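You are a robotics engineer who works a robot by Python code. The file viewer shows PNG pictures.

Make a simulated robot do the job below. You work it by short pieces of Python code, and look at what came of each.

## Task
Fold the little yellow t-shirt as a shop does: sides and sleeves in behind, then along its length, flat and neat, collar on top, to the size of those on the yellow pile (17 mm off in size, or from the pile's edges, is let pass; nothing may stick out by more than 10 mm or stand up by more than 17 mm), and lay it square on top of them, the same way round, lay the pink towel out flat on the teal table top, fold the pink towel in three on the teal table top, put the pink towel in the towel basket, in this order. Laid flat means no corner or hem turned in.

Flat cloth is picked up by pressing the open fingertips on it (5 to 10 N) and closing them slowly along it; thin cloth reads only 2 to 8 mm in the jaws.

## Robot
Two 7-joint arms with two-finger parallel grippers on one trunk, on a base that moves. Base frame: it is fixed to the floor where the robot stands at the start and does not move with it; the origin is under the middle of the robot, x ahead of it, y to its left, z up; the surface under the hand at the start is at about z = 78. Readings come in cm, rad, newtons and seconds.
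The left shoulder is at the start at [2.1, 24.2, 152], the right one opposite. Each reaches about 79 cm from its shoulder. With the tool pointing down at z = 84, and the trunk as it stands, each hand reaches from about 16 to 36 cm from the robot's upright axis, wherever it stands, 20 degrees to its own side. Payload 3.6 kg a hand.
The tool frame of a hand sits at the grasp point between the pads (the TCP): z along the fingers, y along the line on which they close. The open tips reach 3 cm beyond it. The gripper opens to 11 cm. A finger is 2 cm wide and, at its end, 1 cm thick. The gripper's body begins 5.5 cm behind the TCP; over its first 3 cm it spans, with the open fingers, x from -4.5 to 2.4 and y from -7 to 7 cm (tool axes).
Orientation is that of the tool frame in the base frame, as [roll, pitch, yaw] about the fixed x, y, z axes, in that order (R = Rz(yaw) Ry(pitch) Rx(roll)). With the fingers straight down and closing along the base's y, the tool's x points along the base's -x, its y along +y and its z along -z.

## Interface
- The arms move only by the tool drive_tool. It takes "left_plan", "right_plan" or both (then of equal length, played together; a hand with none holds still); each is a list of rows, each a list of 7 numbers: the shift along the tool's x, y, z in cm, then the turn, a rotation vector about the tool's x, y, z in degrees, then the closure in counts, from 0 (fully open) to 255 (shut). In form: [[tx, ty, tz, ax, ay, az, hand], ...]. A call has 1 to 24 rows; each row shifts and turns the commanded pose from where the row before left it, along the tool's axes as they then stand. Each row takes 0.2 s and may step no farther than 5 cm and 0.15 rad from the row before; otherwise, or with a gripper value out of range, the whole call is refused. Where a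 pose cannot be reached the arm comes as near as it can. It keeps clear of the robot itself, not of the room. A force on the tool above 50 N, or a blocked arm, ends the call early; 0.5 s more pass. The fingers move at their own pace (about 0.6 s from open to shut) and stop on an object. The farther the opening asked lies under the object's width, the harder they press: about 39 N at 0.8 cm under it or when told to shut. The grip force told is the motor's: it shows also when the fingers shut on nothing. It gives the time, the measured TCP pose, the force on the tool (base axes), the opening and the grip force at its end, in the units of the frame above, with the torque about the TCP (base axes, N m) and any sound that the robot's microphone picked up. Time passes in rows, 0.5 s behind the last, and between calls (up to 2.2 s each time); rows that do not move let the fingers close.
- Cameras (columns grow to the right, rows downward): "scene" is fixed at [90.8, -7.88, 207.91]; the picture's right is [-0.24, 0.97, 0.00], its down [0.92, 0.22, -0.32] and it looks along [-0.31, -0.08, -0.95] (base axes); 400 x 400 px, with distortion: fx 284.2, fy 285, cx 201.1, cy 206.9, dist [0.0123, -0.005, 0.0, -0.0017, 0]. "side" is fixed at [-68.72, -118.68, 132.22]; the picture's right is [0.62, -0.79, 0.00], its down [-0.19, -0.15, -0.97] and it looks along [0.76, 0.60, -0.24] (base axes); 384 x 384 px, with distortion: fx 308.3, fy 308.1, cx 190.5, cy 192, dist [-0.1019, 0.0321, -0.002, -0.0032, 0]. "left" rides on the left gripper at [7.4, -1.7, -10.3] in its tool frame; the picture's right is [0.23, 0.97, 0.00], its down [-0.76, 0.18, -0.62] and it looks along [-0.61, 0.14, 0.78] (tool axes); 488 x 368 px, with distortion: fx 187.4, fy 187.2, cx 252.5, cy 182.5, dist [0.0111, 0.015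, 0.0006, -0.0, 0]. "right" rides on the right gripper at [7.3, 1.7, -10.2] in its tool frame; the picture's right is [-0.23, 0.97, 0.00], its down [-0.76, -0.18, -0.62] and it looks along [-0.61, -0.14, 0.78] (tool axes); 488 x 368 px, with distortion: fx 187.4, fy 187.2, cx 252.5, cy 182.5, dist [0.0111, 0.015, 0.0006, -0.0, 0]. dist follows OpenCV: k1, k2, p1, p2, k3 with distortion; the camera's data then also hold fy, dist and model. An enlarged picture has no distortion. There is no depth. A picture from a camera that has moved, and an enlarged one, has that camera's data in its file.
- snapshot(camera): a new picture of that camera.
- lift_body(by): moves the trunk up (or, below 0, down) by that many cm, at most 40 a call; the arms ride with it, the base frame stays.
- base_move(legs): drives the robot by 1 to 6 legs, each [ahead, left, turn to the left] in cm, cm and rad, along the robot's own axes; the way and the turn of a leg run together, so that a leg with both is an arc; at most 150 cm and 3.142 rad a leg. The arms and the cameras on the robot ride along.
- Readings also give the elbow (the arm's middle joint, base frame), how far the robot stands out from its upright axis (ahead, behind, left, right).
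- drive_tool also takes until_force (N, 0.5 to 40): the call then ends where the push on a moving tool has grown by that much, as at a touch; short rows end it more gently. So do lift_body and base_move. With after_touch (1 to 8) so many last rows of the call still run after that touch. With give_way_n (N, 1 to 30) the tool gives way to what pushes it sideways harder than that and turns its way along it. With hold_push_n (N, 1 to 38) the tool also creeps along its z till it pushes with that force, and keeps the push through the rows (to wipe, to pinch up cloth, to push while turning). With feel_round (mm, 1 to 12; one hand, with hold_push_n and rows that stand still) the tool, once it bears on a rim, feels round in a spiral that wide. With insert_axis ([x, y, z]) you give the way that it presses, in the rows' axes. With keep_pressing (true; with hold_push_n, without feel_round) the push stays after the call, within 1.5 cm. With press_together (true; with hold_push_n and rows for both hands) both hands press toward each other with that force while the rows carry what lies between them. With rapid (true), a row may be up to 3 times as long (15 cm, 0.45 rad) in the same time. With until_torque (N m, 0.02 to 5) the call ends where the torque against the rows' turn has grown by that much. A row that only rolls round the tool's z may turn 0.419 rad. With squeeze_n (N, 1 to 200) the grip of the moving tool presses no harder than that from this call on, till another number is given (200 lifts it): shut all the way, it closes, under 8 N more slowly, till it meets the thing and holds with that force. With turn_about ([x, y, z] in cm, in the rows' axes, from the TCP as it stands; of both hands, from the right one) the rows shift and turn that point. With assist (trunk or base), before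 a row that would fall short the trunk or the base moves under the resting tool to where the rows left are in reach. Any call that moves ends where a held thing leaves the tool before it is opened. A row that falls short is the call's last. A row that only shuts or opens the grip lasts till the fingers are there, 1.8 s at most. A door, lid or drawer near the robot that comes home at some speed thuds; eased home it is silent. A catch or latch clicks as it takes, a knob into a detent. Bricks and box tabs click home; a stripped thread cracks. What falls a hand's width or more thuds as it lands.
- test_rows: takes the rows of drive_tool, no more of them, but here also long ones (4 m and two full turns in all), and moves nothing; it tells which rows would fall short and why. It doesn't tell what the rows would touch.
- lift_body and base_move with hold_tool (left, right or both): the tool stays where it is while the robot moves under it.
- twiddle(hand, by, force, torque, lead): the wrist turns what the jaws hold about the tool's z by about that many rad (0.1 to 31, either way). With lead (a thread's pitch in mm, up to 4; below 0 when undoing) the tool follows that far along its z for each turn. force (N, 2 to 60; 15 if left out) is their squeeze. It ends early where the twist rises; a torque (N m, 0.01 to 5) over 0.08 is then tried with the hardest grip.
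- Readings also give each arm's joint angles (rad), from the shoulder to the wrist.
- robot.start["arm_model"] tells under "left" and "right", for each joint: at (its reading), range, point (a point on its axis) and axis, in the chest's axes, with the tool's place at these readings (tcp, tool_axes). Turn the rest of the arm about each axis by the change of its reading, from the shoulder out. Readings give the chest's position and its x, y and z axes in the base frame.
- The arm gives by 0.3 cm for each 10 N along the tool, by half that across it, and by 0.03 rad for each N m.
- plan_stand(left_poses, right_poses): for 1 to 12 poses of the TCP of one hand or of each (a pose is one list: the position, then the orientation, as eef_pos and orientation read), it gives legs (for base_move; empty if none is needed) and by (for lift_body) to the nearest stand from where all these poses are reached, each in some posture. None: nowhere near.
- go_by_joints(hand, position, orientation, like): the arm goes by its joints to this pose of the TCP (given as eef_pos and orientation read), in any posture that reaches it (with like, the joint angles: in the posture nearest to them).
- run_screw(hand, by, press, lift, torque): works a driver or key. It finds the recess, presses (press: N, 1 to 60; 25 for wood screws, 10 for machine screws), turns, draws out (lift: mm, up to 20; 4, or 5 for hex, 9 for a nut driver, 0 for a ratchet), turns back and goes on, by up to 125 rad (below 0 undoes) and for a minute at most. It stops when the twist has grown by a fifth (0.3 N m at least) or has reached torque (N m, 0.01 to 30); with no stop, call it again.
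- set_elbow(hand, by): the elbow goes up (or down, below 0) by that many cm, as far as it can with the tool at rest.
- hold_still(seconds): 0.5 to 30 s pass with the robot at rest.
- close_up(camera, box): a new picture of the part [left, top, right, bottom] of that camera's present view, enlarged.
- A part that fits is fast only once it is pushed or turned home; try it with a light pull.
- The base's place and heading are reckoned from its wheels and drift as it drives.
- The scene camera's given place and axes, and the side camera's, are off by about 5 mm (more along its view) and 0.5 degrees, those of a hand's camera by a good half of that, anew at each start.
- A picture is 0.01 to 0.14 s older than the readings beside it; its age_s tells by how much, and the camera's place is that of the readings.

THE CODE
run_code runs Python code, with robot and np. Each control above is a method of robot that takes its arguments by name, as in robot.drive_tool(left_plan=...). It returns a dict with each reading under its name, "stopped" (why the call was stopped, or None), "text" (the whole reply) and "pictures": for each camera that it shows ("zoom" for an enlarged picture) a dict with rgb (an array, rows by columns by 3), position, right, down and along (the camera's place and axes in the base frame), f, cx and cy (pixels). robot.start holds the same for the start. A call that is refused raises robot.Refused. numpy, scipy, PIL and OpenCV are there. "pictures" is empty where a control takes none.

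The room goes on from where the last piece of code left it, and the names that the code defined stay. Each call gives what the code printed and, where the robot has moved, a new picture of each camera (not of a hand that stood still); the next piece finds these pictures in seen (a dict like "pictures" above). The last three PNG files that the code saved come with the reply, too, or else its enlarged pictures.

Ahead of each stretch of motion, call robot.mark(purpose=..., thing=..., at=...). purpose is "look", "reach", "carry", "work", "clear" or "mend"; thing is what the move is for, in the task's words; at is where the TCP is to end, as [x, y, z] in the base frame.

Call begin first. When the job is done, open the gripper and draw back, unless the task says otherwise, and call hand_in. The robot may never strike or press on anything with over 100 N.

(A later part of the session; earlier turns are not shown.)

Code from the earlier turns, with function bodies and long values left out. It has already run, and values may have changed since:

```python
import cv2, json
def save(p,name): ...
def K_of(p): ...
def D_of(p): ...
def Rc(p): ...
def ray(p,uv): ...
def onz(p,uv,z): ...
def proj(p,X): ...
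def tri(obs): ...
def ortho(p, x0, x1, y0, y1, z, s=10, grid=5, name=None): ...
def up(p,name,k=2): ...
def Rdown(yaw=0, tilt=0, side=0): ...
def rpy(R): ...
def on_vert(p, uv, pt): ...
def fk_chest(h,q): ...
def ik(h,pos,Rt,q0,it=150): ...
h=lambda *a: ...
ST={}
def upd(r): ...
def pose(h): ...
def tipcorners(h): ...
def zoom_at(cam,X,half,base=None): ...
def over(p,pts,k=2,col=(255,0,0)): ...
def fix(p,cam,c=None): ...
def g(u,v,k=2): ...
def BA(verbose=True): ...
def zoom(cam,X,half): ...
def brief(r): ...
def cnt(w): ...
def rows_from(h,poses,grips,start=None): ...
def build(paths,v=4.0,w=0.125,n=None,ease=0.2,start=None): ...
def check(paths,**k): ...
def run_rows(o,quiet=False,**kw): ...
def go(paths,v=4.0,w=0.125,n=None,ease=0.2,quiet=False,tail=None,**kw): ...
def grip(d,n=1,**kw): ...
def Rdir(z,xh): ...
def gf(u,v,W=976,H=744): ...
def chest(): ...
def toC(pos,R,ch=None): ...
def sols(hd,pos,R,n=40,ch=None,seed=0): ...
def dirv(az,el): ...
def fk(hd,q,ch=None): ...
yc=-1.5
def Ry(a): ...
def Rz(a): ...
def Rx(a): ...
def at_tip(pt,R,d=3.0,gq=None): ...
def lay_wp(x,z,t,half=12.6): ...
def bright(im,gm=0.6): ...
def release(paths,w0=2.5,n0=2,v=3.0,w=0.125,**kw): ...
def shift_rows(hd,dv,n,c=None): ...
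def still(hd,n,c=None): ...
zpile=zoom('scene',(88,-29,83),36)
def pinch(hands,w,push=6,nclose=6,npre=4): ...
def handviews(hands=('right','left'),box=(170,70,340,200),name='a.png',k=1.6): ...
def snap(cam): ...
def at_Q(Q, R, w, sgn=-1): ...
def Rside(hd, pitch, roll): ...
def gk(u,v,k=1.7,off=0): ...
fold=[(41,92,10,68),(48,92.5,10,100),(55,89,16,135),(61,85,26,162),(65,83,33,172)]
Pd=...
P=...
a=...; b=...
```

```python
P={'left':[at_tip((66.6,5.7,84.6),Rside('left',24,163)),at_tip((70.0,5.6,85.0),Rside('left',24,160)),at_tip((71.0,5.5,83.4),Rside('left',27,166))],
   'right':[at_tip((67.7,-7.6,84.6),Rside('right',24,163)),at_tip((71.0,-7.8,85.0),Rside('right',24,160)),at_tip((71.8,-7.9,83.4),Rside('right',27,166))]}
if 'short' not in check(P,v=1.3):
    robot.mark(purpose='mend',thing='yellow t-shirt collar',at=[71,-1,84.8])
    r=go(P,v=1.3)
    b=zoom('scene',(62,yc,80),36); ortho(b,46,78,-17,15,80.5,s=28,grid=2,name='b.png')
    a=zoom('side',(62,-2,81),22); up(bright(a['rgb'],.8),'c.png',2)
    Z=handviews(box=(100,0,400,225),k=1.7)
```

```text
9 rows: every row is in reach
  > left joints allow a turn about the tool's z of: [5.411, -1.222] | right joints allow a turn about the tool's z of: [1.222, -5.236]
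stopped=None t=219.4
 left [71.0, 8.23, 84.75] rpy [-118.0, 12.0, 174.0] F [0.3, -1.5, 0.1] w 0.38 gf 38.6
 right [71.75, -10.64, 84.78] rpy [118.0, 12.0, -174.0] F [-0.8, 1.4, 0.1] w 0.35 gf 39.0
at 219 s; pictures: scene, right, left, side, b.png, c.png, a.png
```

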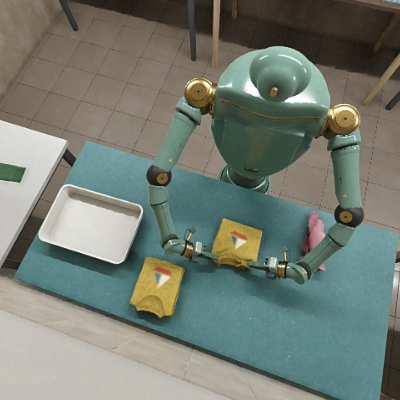

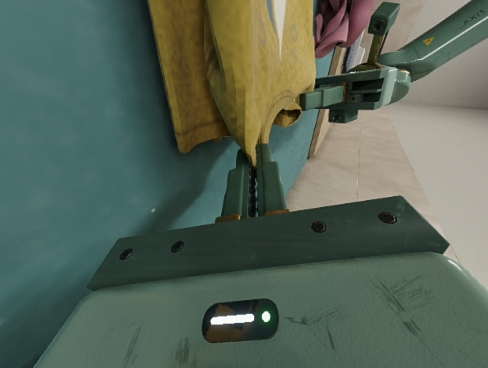

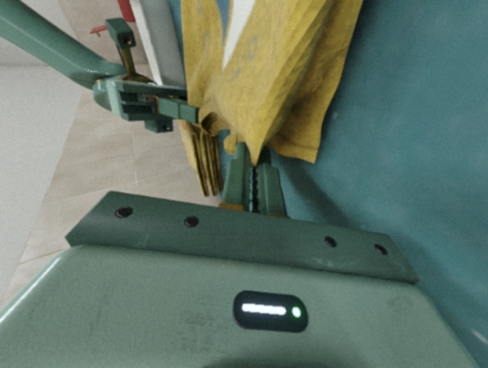

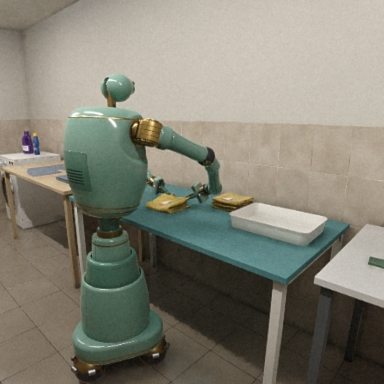

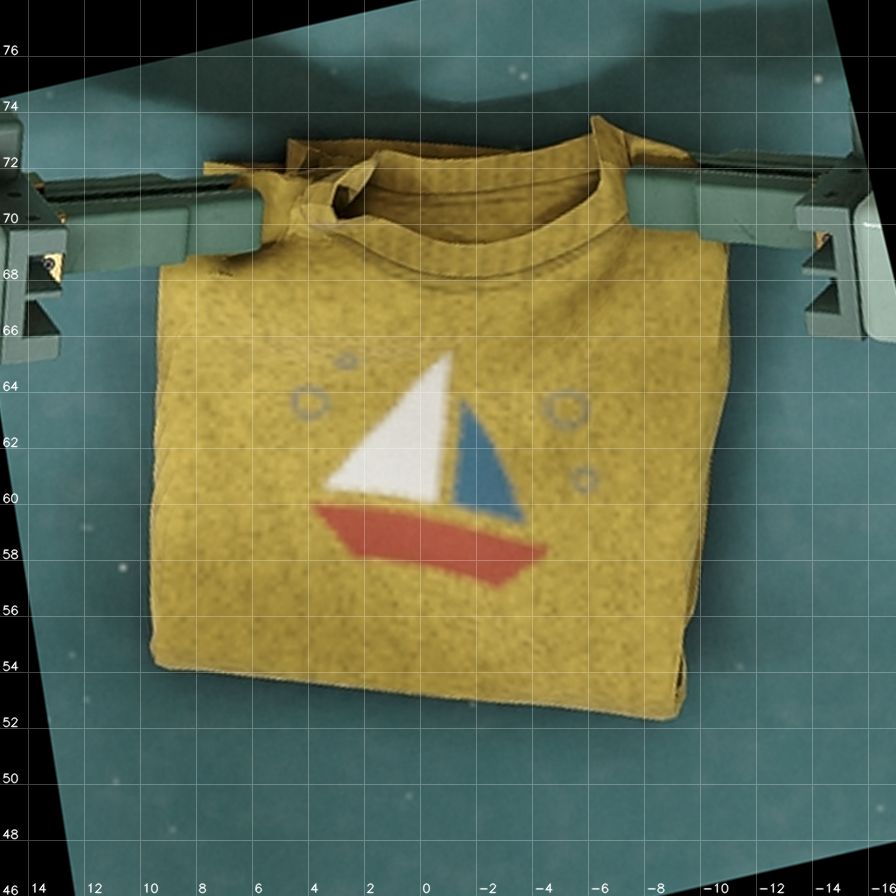

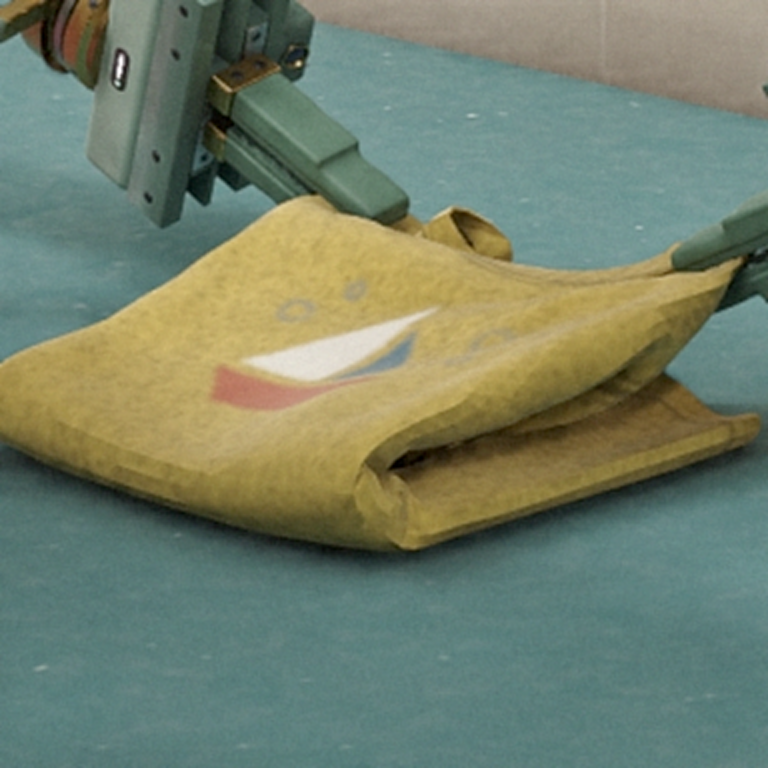

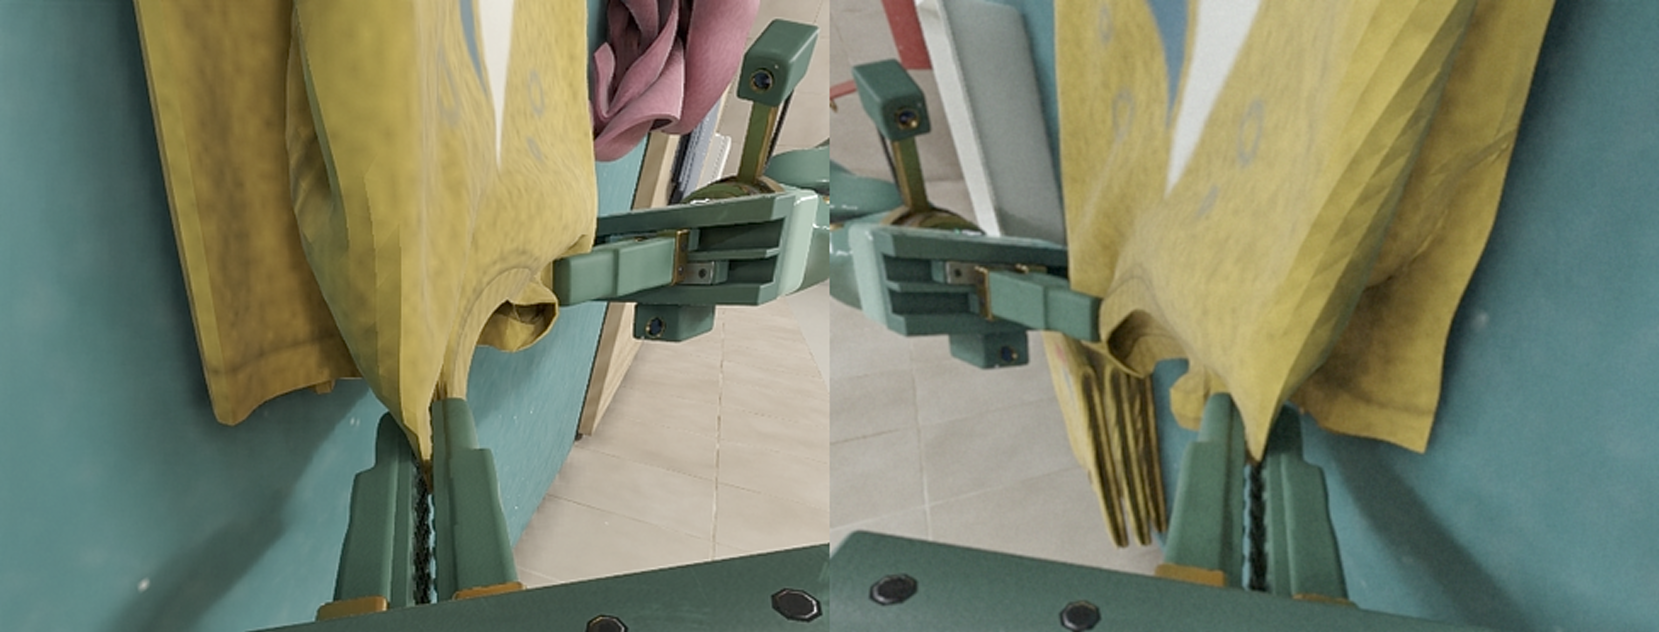

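```python
RLe=Rside('left',28,180); RRe=Rside('right',28,180)
P={'left':[at_tip((70.5,5.2,82.0),Rside('left',28,174)),at_tip((69.7,4.8,81.1),RLe)],'right':[at_tip((71.8,-7.7,82.0),Rside('right',28,174)),at_tip((71.3,-7.5,81.1),RRe)]}
o=build(P,v=0.9,w=0.09)
for k,s in(('left',1),('right',-1)):
    p0,R_,_=P[k][-1]
    o[k]+=rows_from(k,[(p0+np.array([0,0,0.15]),R_),(p0+np.array([0,0,0.3]),R_)],[cnt(1.0),cnt(1.8)],start=(p0,R_))
    ps=[(p0+np.array([0,s*d,z]),R_) for d,z in((0.6,0.25),(1.6,0.1),(2.8,0.0),(4.2,0.1),(5.6,0.8),(6.8,2.2),(7.5,4.0),(7.8,5.2))]
    o[k]+=rows_from(k,ps,[cnt(1.8)]*8,start=(p0+np.array([0,0,0.3]),R_))
t=robot.test_rows(left_plan=o['left'],right_plan=o['right'])['text']; print(len(o['left']),t)
if 'short' not in t:
    robot.mark(purpose='clear',thing='yellow t-shirt',at=[70,15,88])
    r=run_rows(o)
    b=zoom('scene',(62,yc,80),36); ortho(b,46,78,-17,15,80,s=28,grid=2,name='b.png')
    a=zoom('side',(62,-2,81),22); up(bright(a['rgb'],.8),'c.png',2)
    Z=handviews(box=(100,0,400,225),k=1.7)
```

```text
14 every row is in reach
  > left joints allow a turn about the tool's z of: [5.585, -1.047] | right joints allow a turn about the tool's z of: [0.873, -5.585]
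stopped=None t=222.8
 left [69.67, 15.3, 87.71] rpy [-118.0, 0.0, -180.0] F [0.4, -0.1, 0.1] w 1.86 gf 0.1
 right [71.36, -17.98, 87.68] rpy [118.0, 0.0, -180.0] F [-0.6, 0.2, 0.1] w 1.86 gf 0.1
at 223 s; pictures: scene, right, left, side, b.png, c.png, a.png
```

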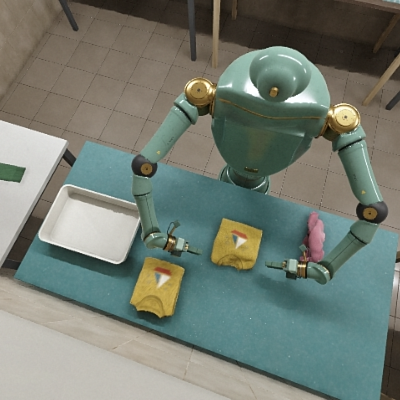

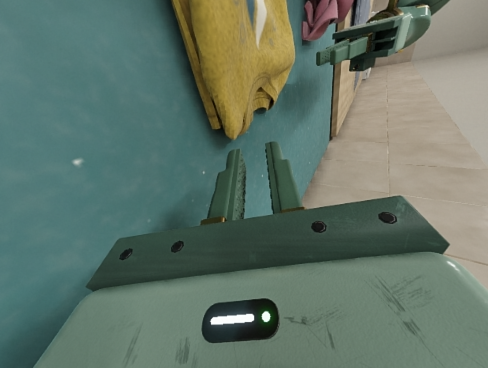

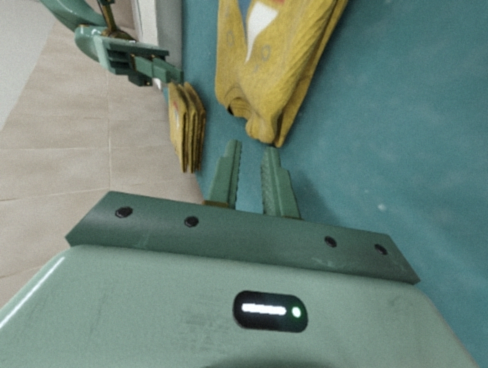

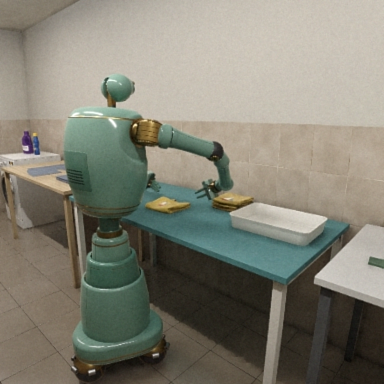

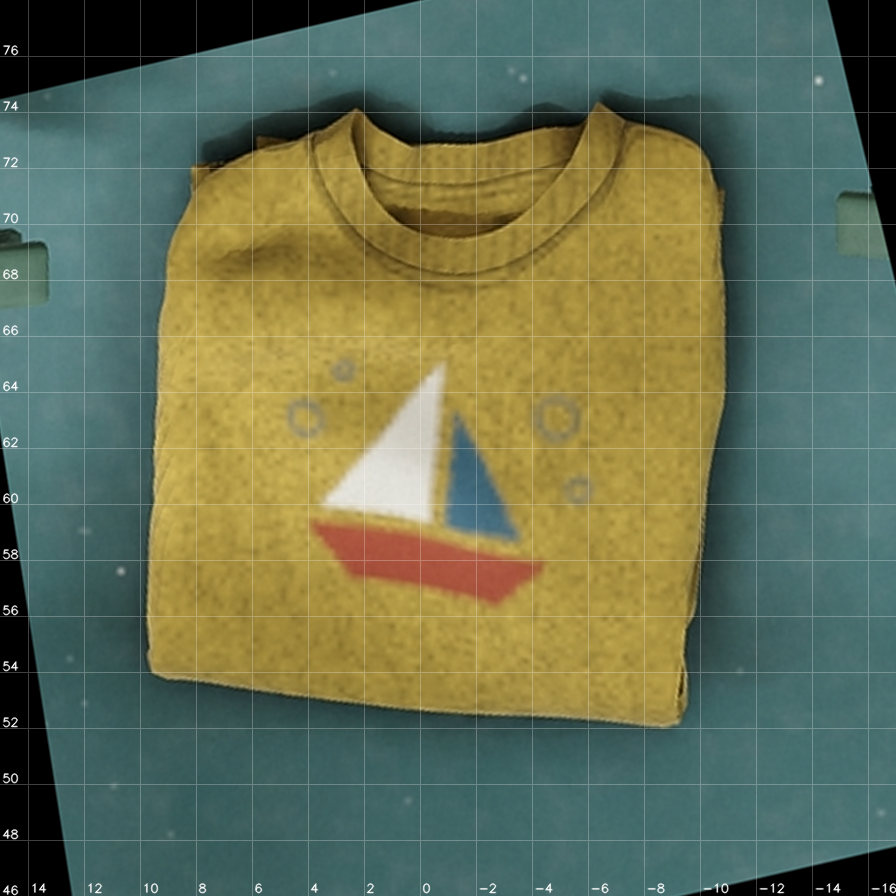

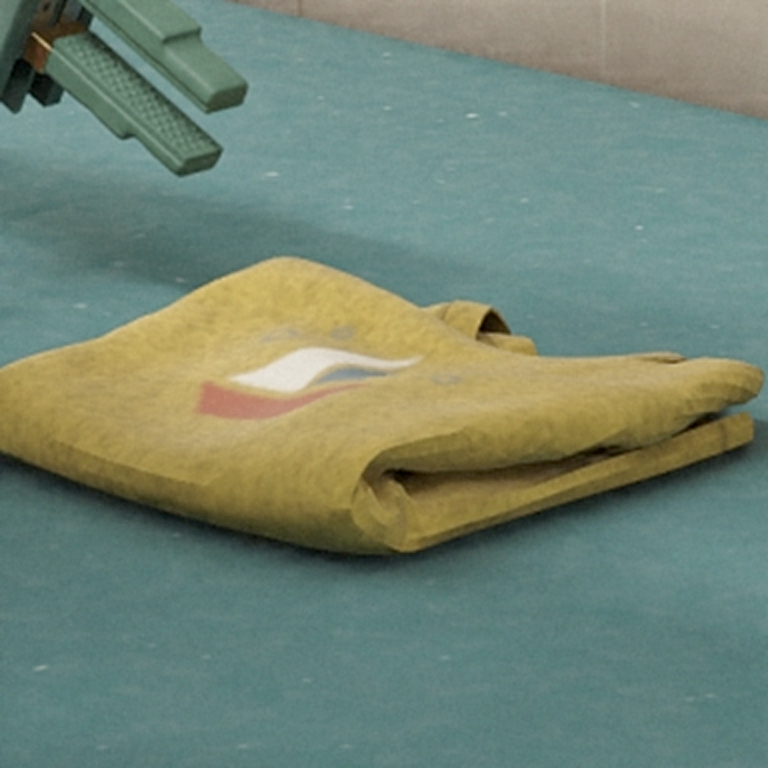

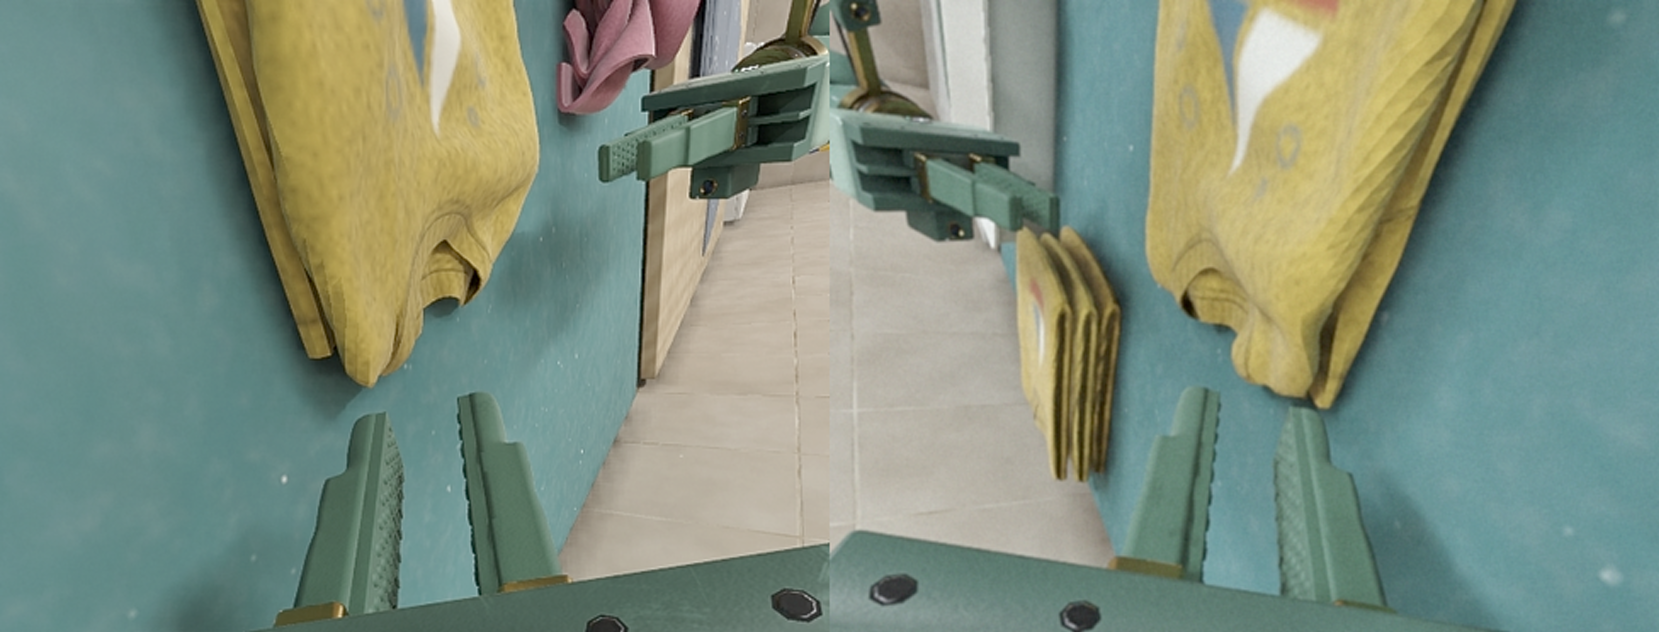

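```python
print(ST['left_eef_pos'],ST['right_eef_pos'],ST['robot x, y, heading'],ST['chest position'])
def ymask(im):
    hsv=cv2.cvtColor(im,cv2.COLOR_RGB2HSV); m=((hsv[...,0]>12)&(hsv[...,0]<38)&(hsv[...,1]>90)).astype(np.uint8)
    m=cv2.morphologyEx(m,cv2.MORPH_OPEN,np.ones((3,3),np.uint8))
    cs,_=cv2.findContours(m,cv2.RETR_EXTERNAL,cv2.CHAIN_APPROX_NONE); c=max(cs,key=cv2.contourArea)
    return c[:,0,:].astype(float)
def outline(p,z):
    return onz(p,ymask(p['rgb']),z)[:,:2]
def rect(pts,ang=None):
    best=None
    for a_ in (np.arange(-12,12.01,0.25) if ang is None else [ang]):
        Q=pts@Rz(a_)[:2,:2]; lo,hi=Q.min(0),Q.max(0); ar=np.prod(hi-lo)
        if best is None or ar<best[0]: best=(ar,a_,hi-lo,Rz(a_)[:2,:2]@((hi+lo)/2))
    return best[1],best[2].round(2),best[3].round(2)
def widths(pts,ang):
    Q=pts@Rz(ang)[:2,:2]; lo=Q[:,0].min(); out=[]
    for d in (1.5,4,7,10,13,16,18.5):
        s=Q[np.abs(Q[:,0]-lo-d)<0.25]; out.append((d,round(s[:,1].max(),1),round(s[:,1].min(),1),round(np.ptp(s[:,1]),1)))
    return out
b=zoom('scene',(63,-0.5,80),33); O=outline(b,80.5); rc=rect(O); print(rc); print(widths(O,rc[0]))
zpile2=zpile; Op=outline(zpile,82.6); rp=rect(Op); print(rp); print(widths(Op,rp[0]))
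a=zoom('side',(63,-1,81),26)
zL=fix(robot.close_up(camera='left',box=[170,0,390,166])['pictures']['zoom'],'left'); zR=fix(robot.close_up(camera='right',box=[130,0,350,166])['pictures']['zoom'],'right')
up(b,'b.png',2); up(a,'c.png',2); up(bright(np.hstack([zR['rgb'],zL['rgb']]),.85),'a.png',1.7)
```

```text
[69.67, 15.3, 87.71] [71.36, -17.98, 87.68] [18.66, -1.63, -0.01] [22.27, -1.8, 124.96]
(np.float64(-3.25), array([21.94, 20.19]), array([63.7 , -0.76]))
[(1.5, np.float64(12.7), np.float64(-6.4), np.float64(19.1)), (4, np.float64(12.9), np.float64(-6.5), np.float64(19.4)), (7, np.float64(12.8), np.float64(-6.7), np.float64(19.5)), (10, np.float64(12.9), np.float64(-7.0), np.float64(19.8)), (13, np.float64(12.9), np.float64(-7.2), np.float64(20.1)), (16, np.float64(12.8), np.float64(-6.9), np.float64(19.7)), (18.5, np.float64(12.1), np.float64(-6.8), np.float64(18.9))]
(np.float64(-2.75), array([22.52, 19.02]), array([ 89.  , -29.69]))
[(1.5, np.float64(-16.8), np.float64(-34.8), np.float64(18.0)), (4, np.float64(-16.8), np.float64(-34.6), np.float64(17.8)), (7, np.float64(-16.7), np.float64(-34.6), np.float64(17.9)), (10, np.float64(-16.4), np.float64(-34.8), np.float64(18.3)), (13, np.float64(-16.4), np.float64(-34.9), np.float64(18.5)), (16, np.float64(-16.2), np.float64(-34.8), np.float64(18.7)), (18.5, np.float64(-15.9), np.float64(-34.8), np.float64(18.9))]
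at 223 s; pictures: b.png, c.png, a.png
```

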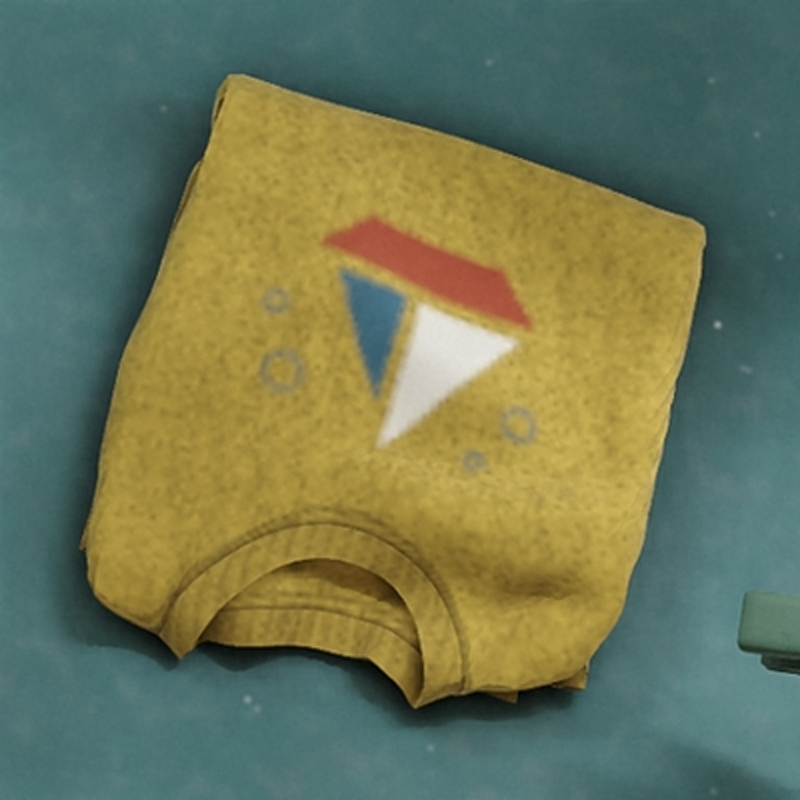

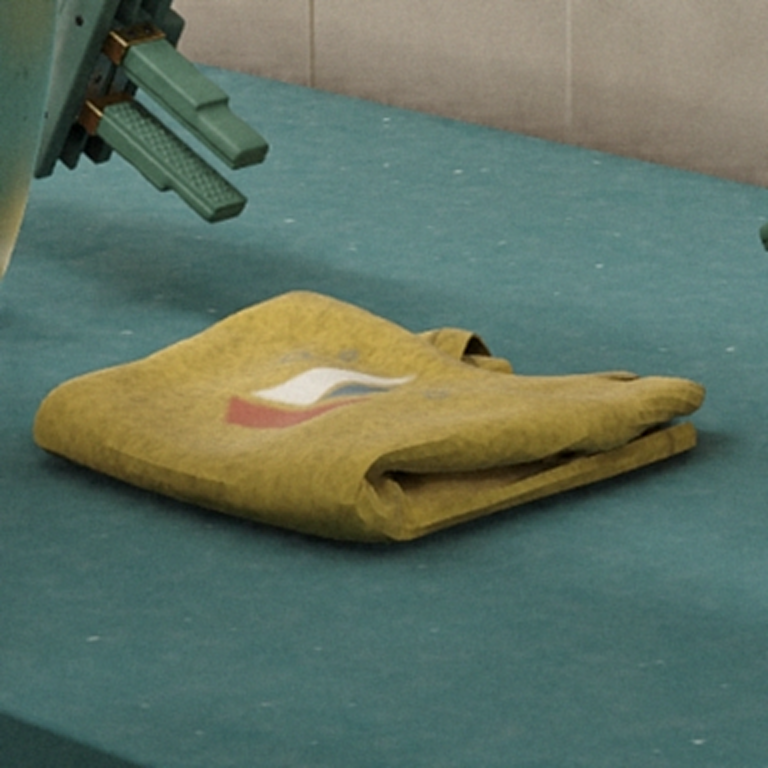

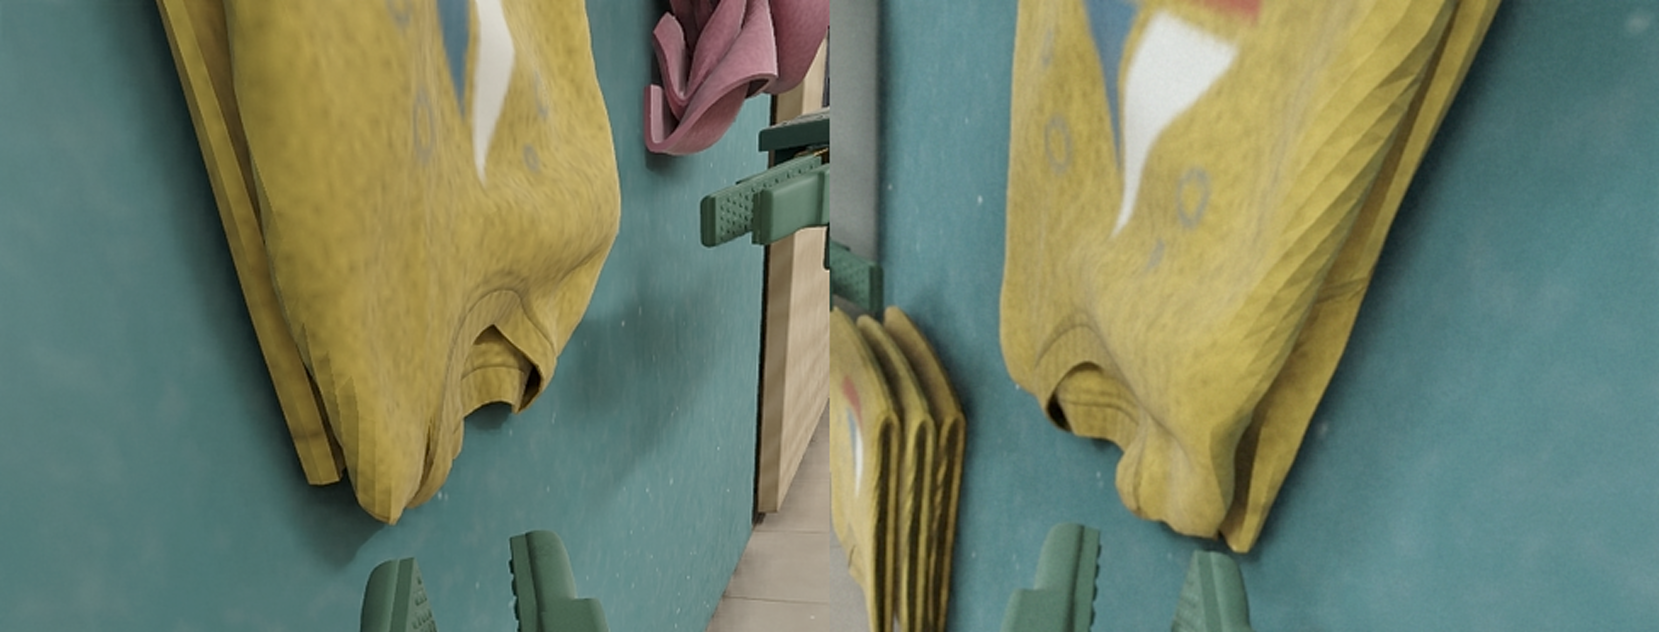

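```python
p=snap('scene'); up(p,'a.png',2.5)
z=zoom('scene',[75,-14,81],75); ortho(z,45,105,-45,15,81,s=16,grid=5,name='b.png')
p2=snap('side'); up(p2,'c.png',2.5)
print({k:v for k,v in ST.items()})
```

```text
{'stopped': None, 'time_s': 222.8, 'left_eef_pos': [69.67, 15.3, 87.71], 'left_orientation': [-2.059, 0.002, -3.14], 'left_ft_force': [0.4, -0.1, 0.1], 'left_moment': [0.01, 0.03, -0.07], 'left_width': 1.86, 'left_gripper_force': 0.1, 'left_joint angles': [1.421, 0.632, -2.203, 1.103, -0.166, 1.068, 2.211], 'left_elbow': [49.6, 38.8, 116.6], 'right_eef_pos': [71.36, -17.98, 87.68], 'right_orientation': [2.062, 0.0, -3.138], 'right_ft_force': [-0.6, 0.2, 0.1], 'right_moment': [0.02, -0.03, -0.08], 'right_width': 1.86, 'right_gripper_force': 0.1, 'right_joint angles': [1.396, 0.555, -2.178, 0.981, -0.199, 1.133, 2.229], 'right_elbow': [50.32, -40.49, 115.67], 'trunk travel left (down, up)': [-36.3, 40.0], 'robot x, y, heading': [18.66, -1.63, -0.01], 'stands out': [59.0, 33.0, 48.0, 46.0], 'chest position': [22.27, -1.8, 124.96], 'chest axes': [[0.9952, -0.0036, -0.0977], [0.0037, 1.0, 0.0], [0.0977, -0.0003, 0.9952]], "right joints allow a turn about the tool's z of": [0.873, -5.585], 'left_mean force': [0.06, -0.19, 0.36], 'right_mean force': [-0.35, 0.08, 0.92], "left joints allow a turn about the tool's z of": [5.585, -1.047], 'left_still pressing with': 4}
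at 223 s; pictures: a.png, b.png, c.png
```

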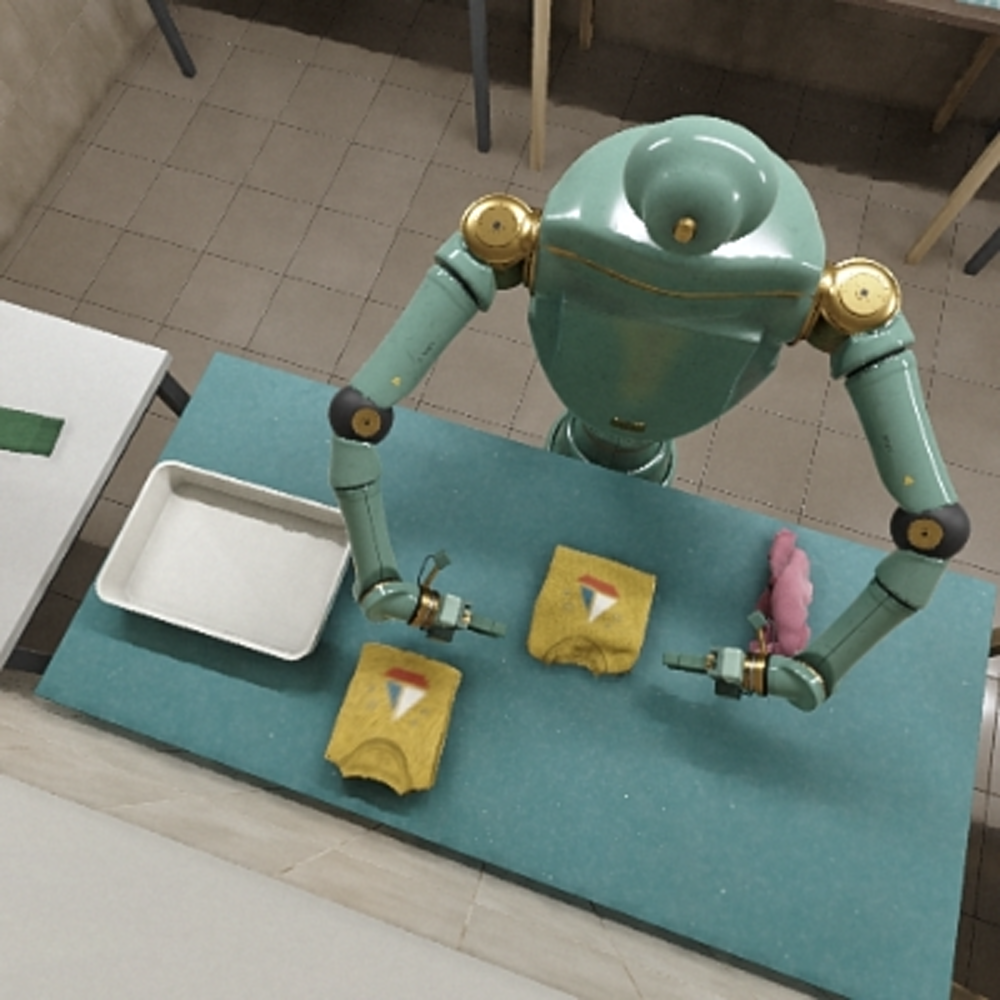

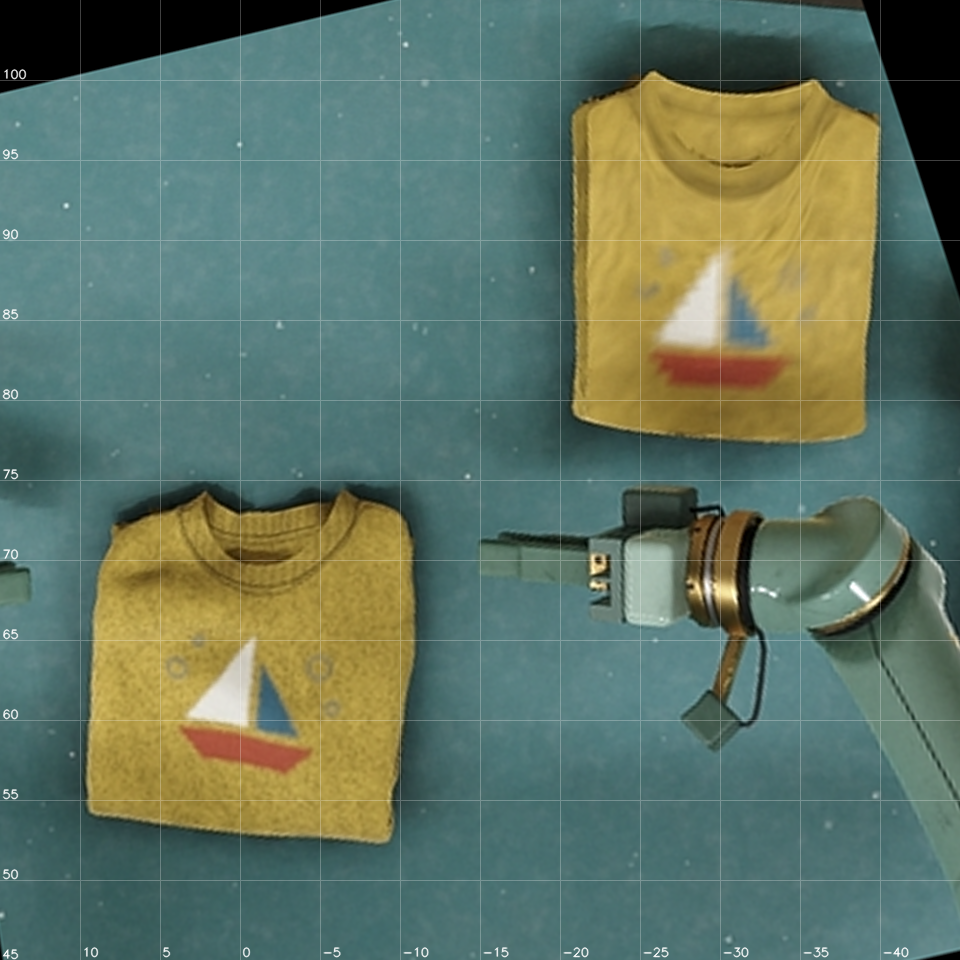

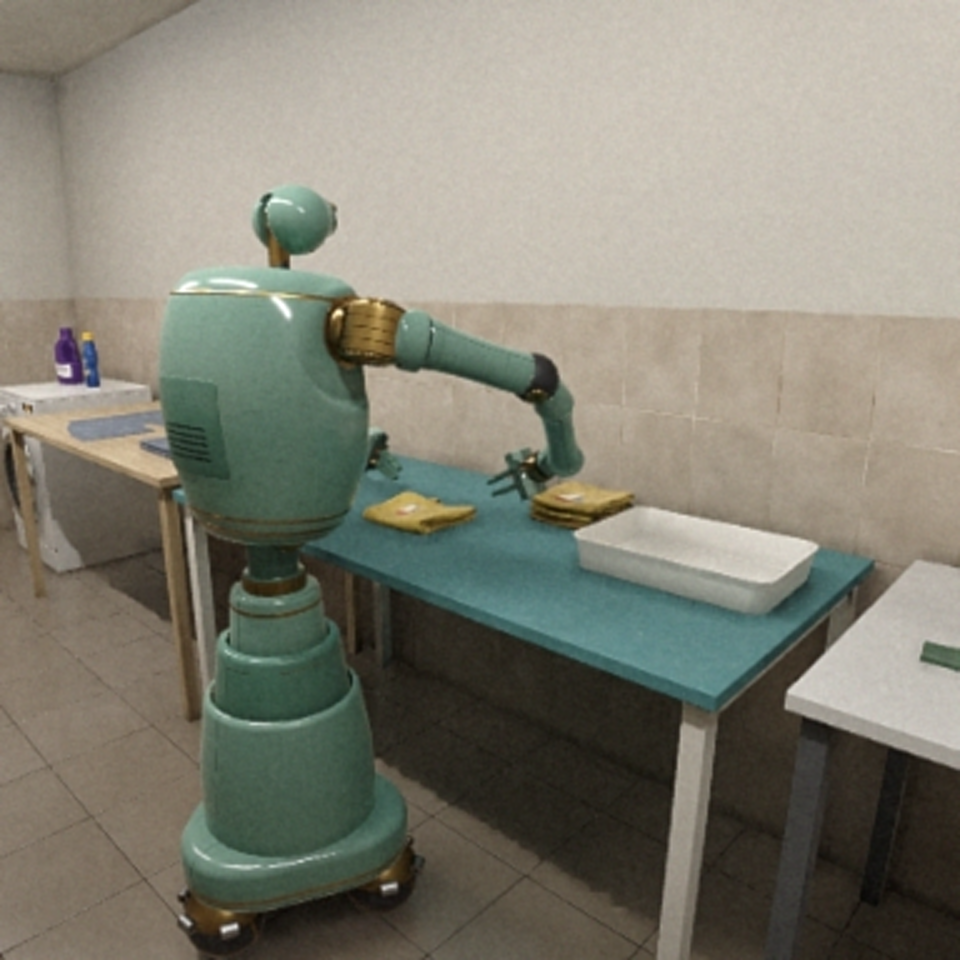

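```python
pl=snap('left'); pr=snap('right')
up(bright(np.hstack([pl['rgb'],pr['rgb']]),0.8),'a.png',1.6)
zs=zoom('side',[64,-1,80],32); up(bright(zs['rgb'],0.8),'b.png',2)
zs2=zoom('side',[89,-30,81],32); up(bright(zs2['rgb'],0.8),'c.png',2)
print(zs['rgb'].shape)
```

```text
(384, 384, 3)
at 223 s; pictures: a.png, b.png, c.png
```

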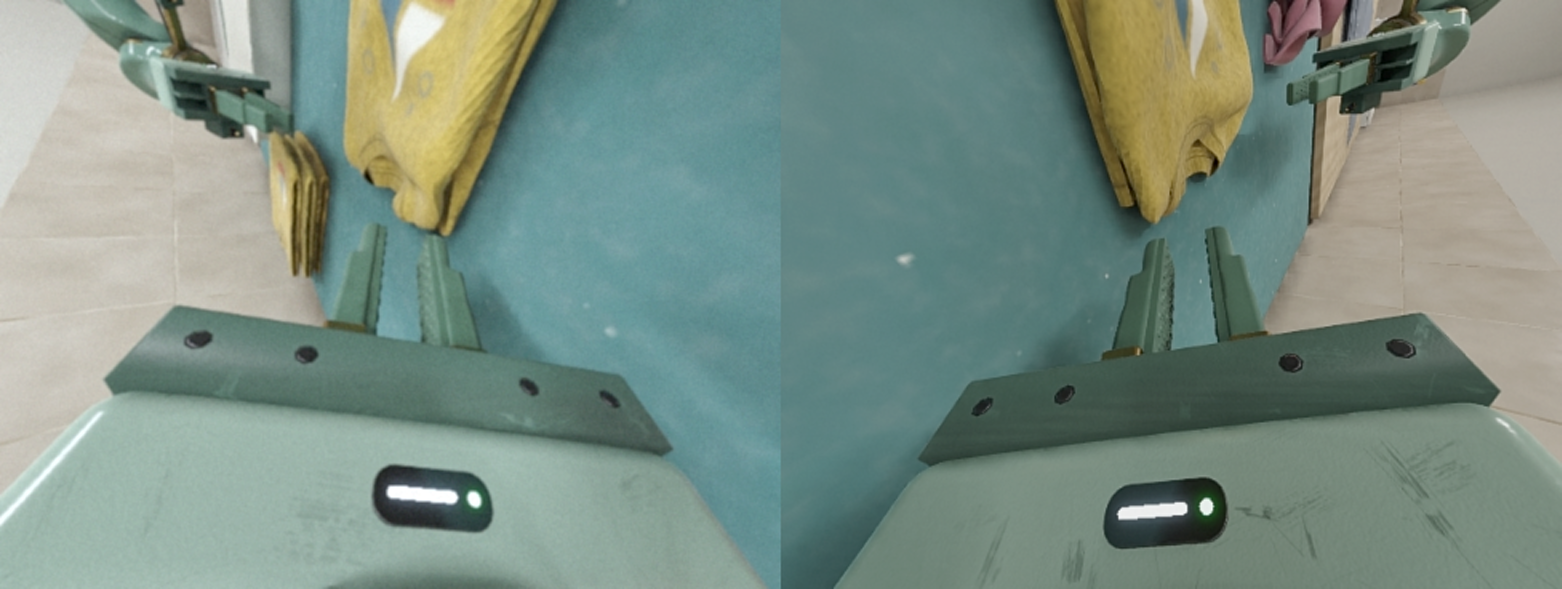

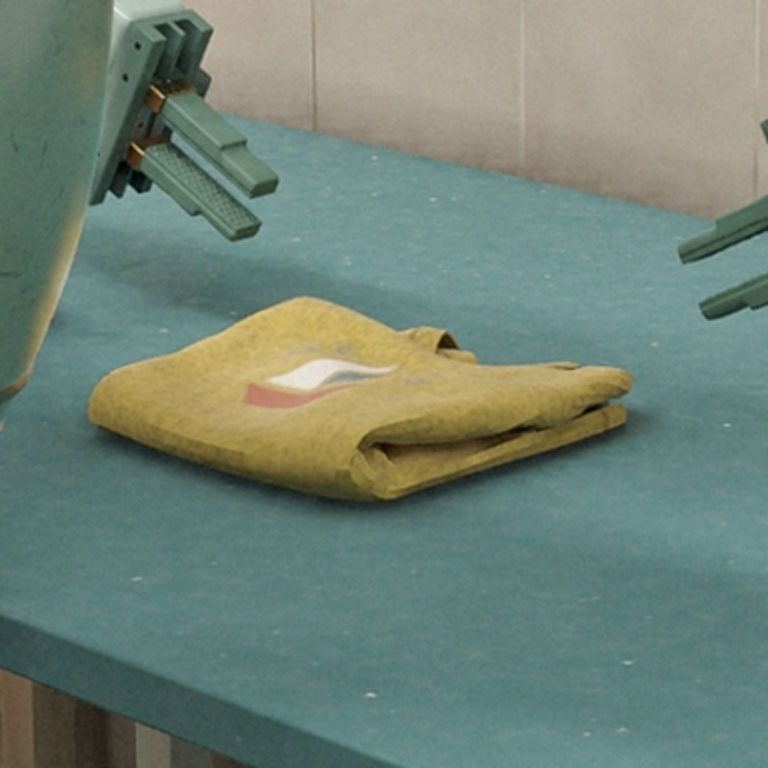

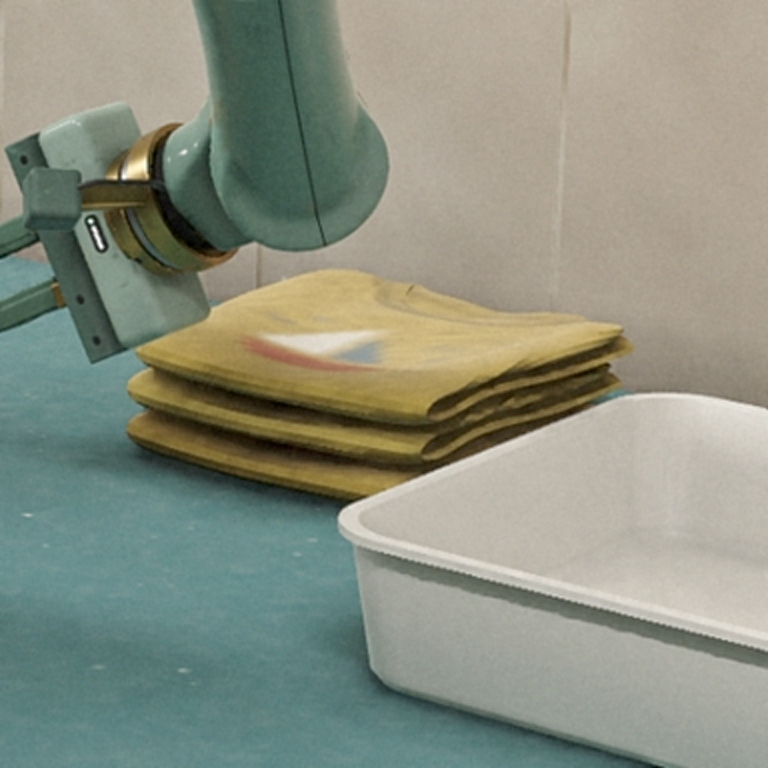

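```python
zl=fix(robot.close_up(camera='left',box=[190,0,390,160])['pictures']['zoom'],'left')
zr=fix(robot.close_up(camera='right',box=[140,0,340,160])['pictures']['zoom'],'right')
up(bright(np.rot90(zl['rgb'],-1),0.75),'a.png',2.2)
up(bright(np.rot90(zr['rgb'],1),0.75),'b.png',2.2)
z=zoom('scene',[64,-1,81],34); up(bright(z['rgb'],0.8),'c.png',2.2)
print(zl['rgb'].shape,zl['position'],zr['position'])
```

```text
(372, 488, 3) [61.85779844 23.46429383 93.99264652] [ 64.07462183 -26.22277712  94.23302119]
at 223 s; pictures: a.png, b.png, c.png
```

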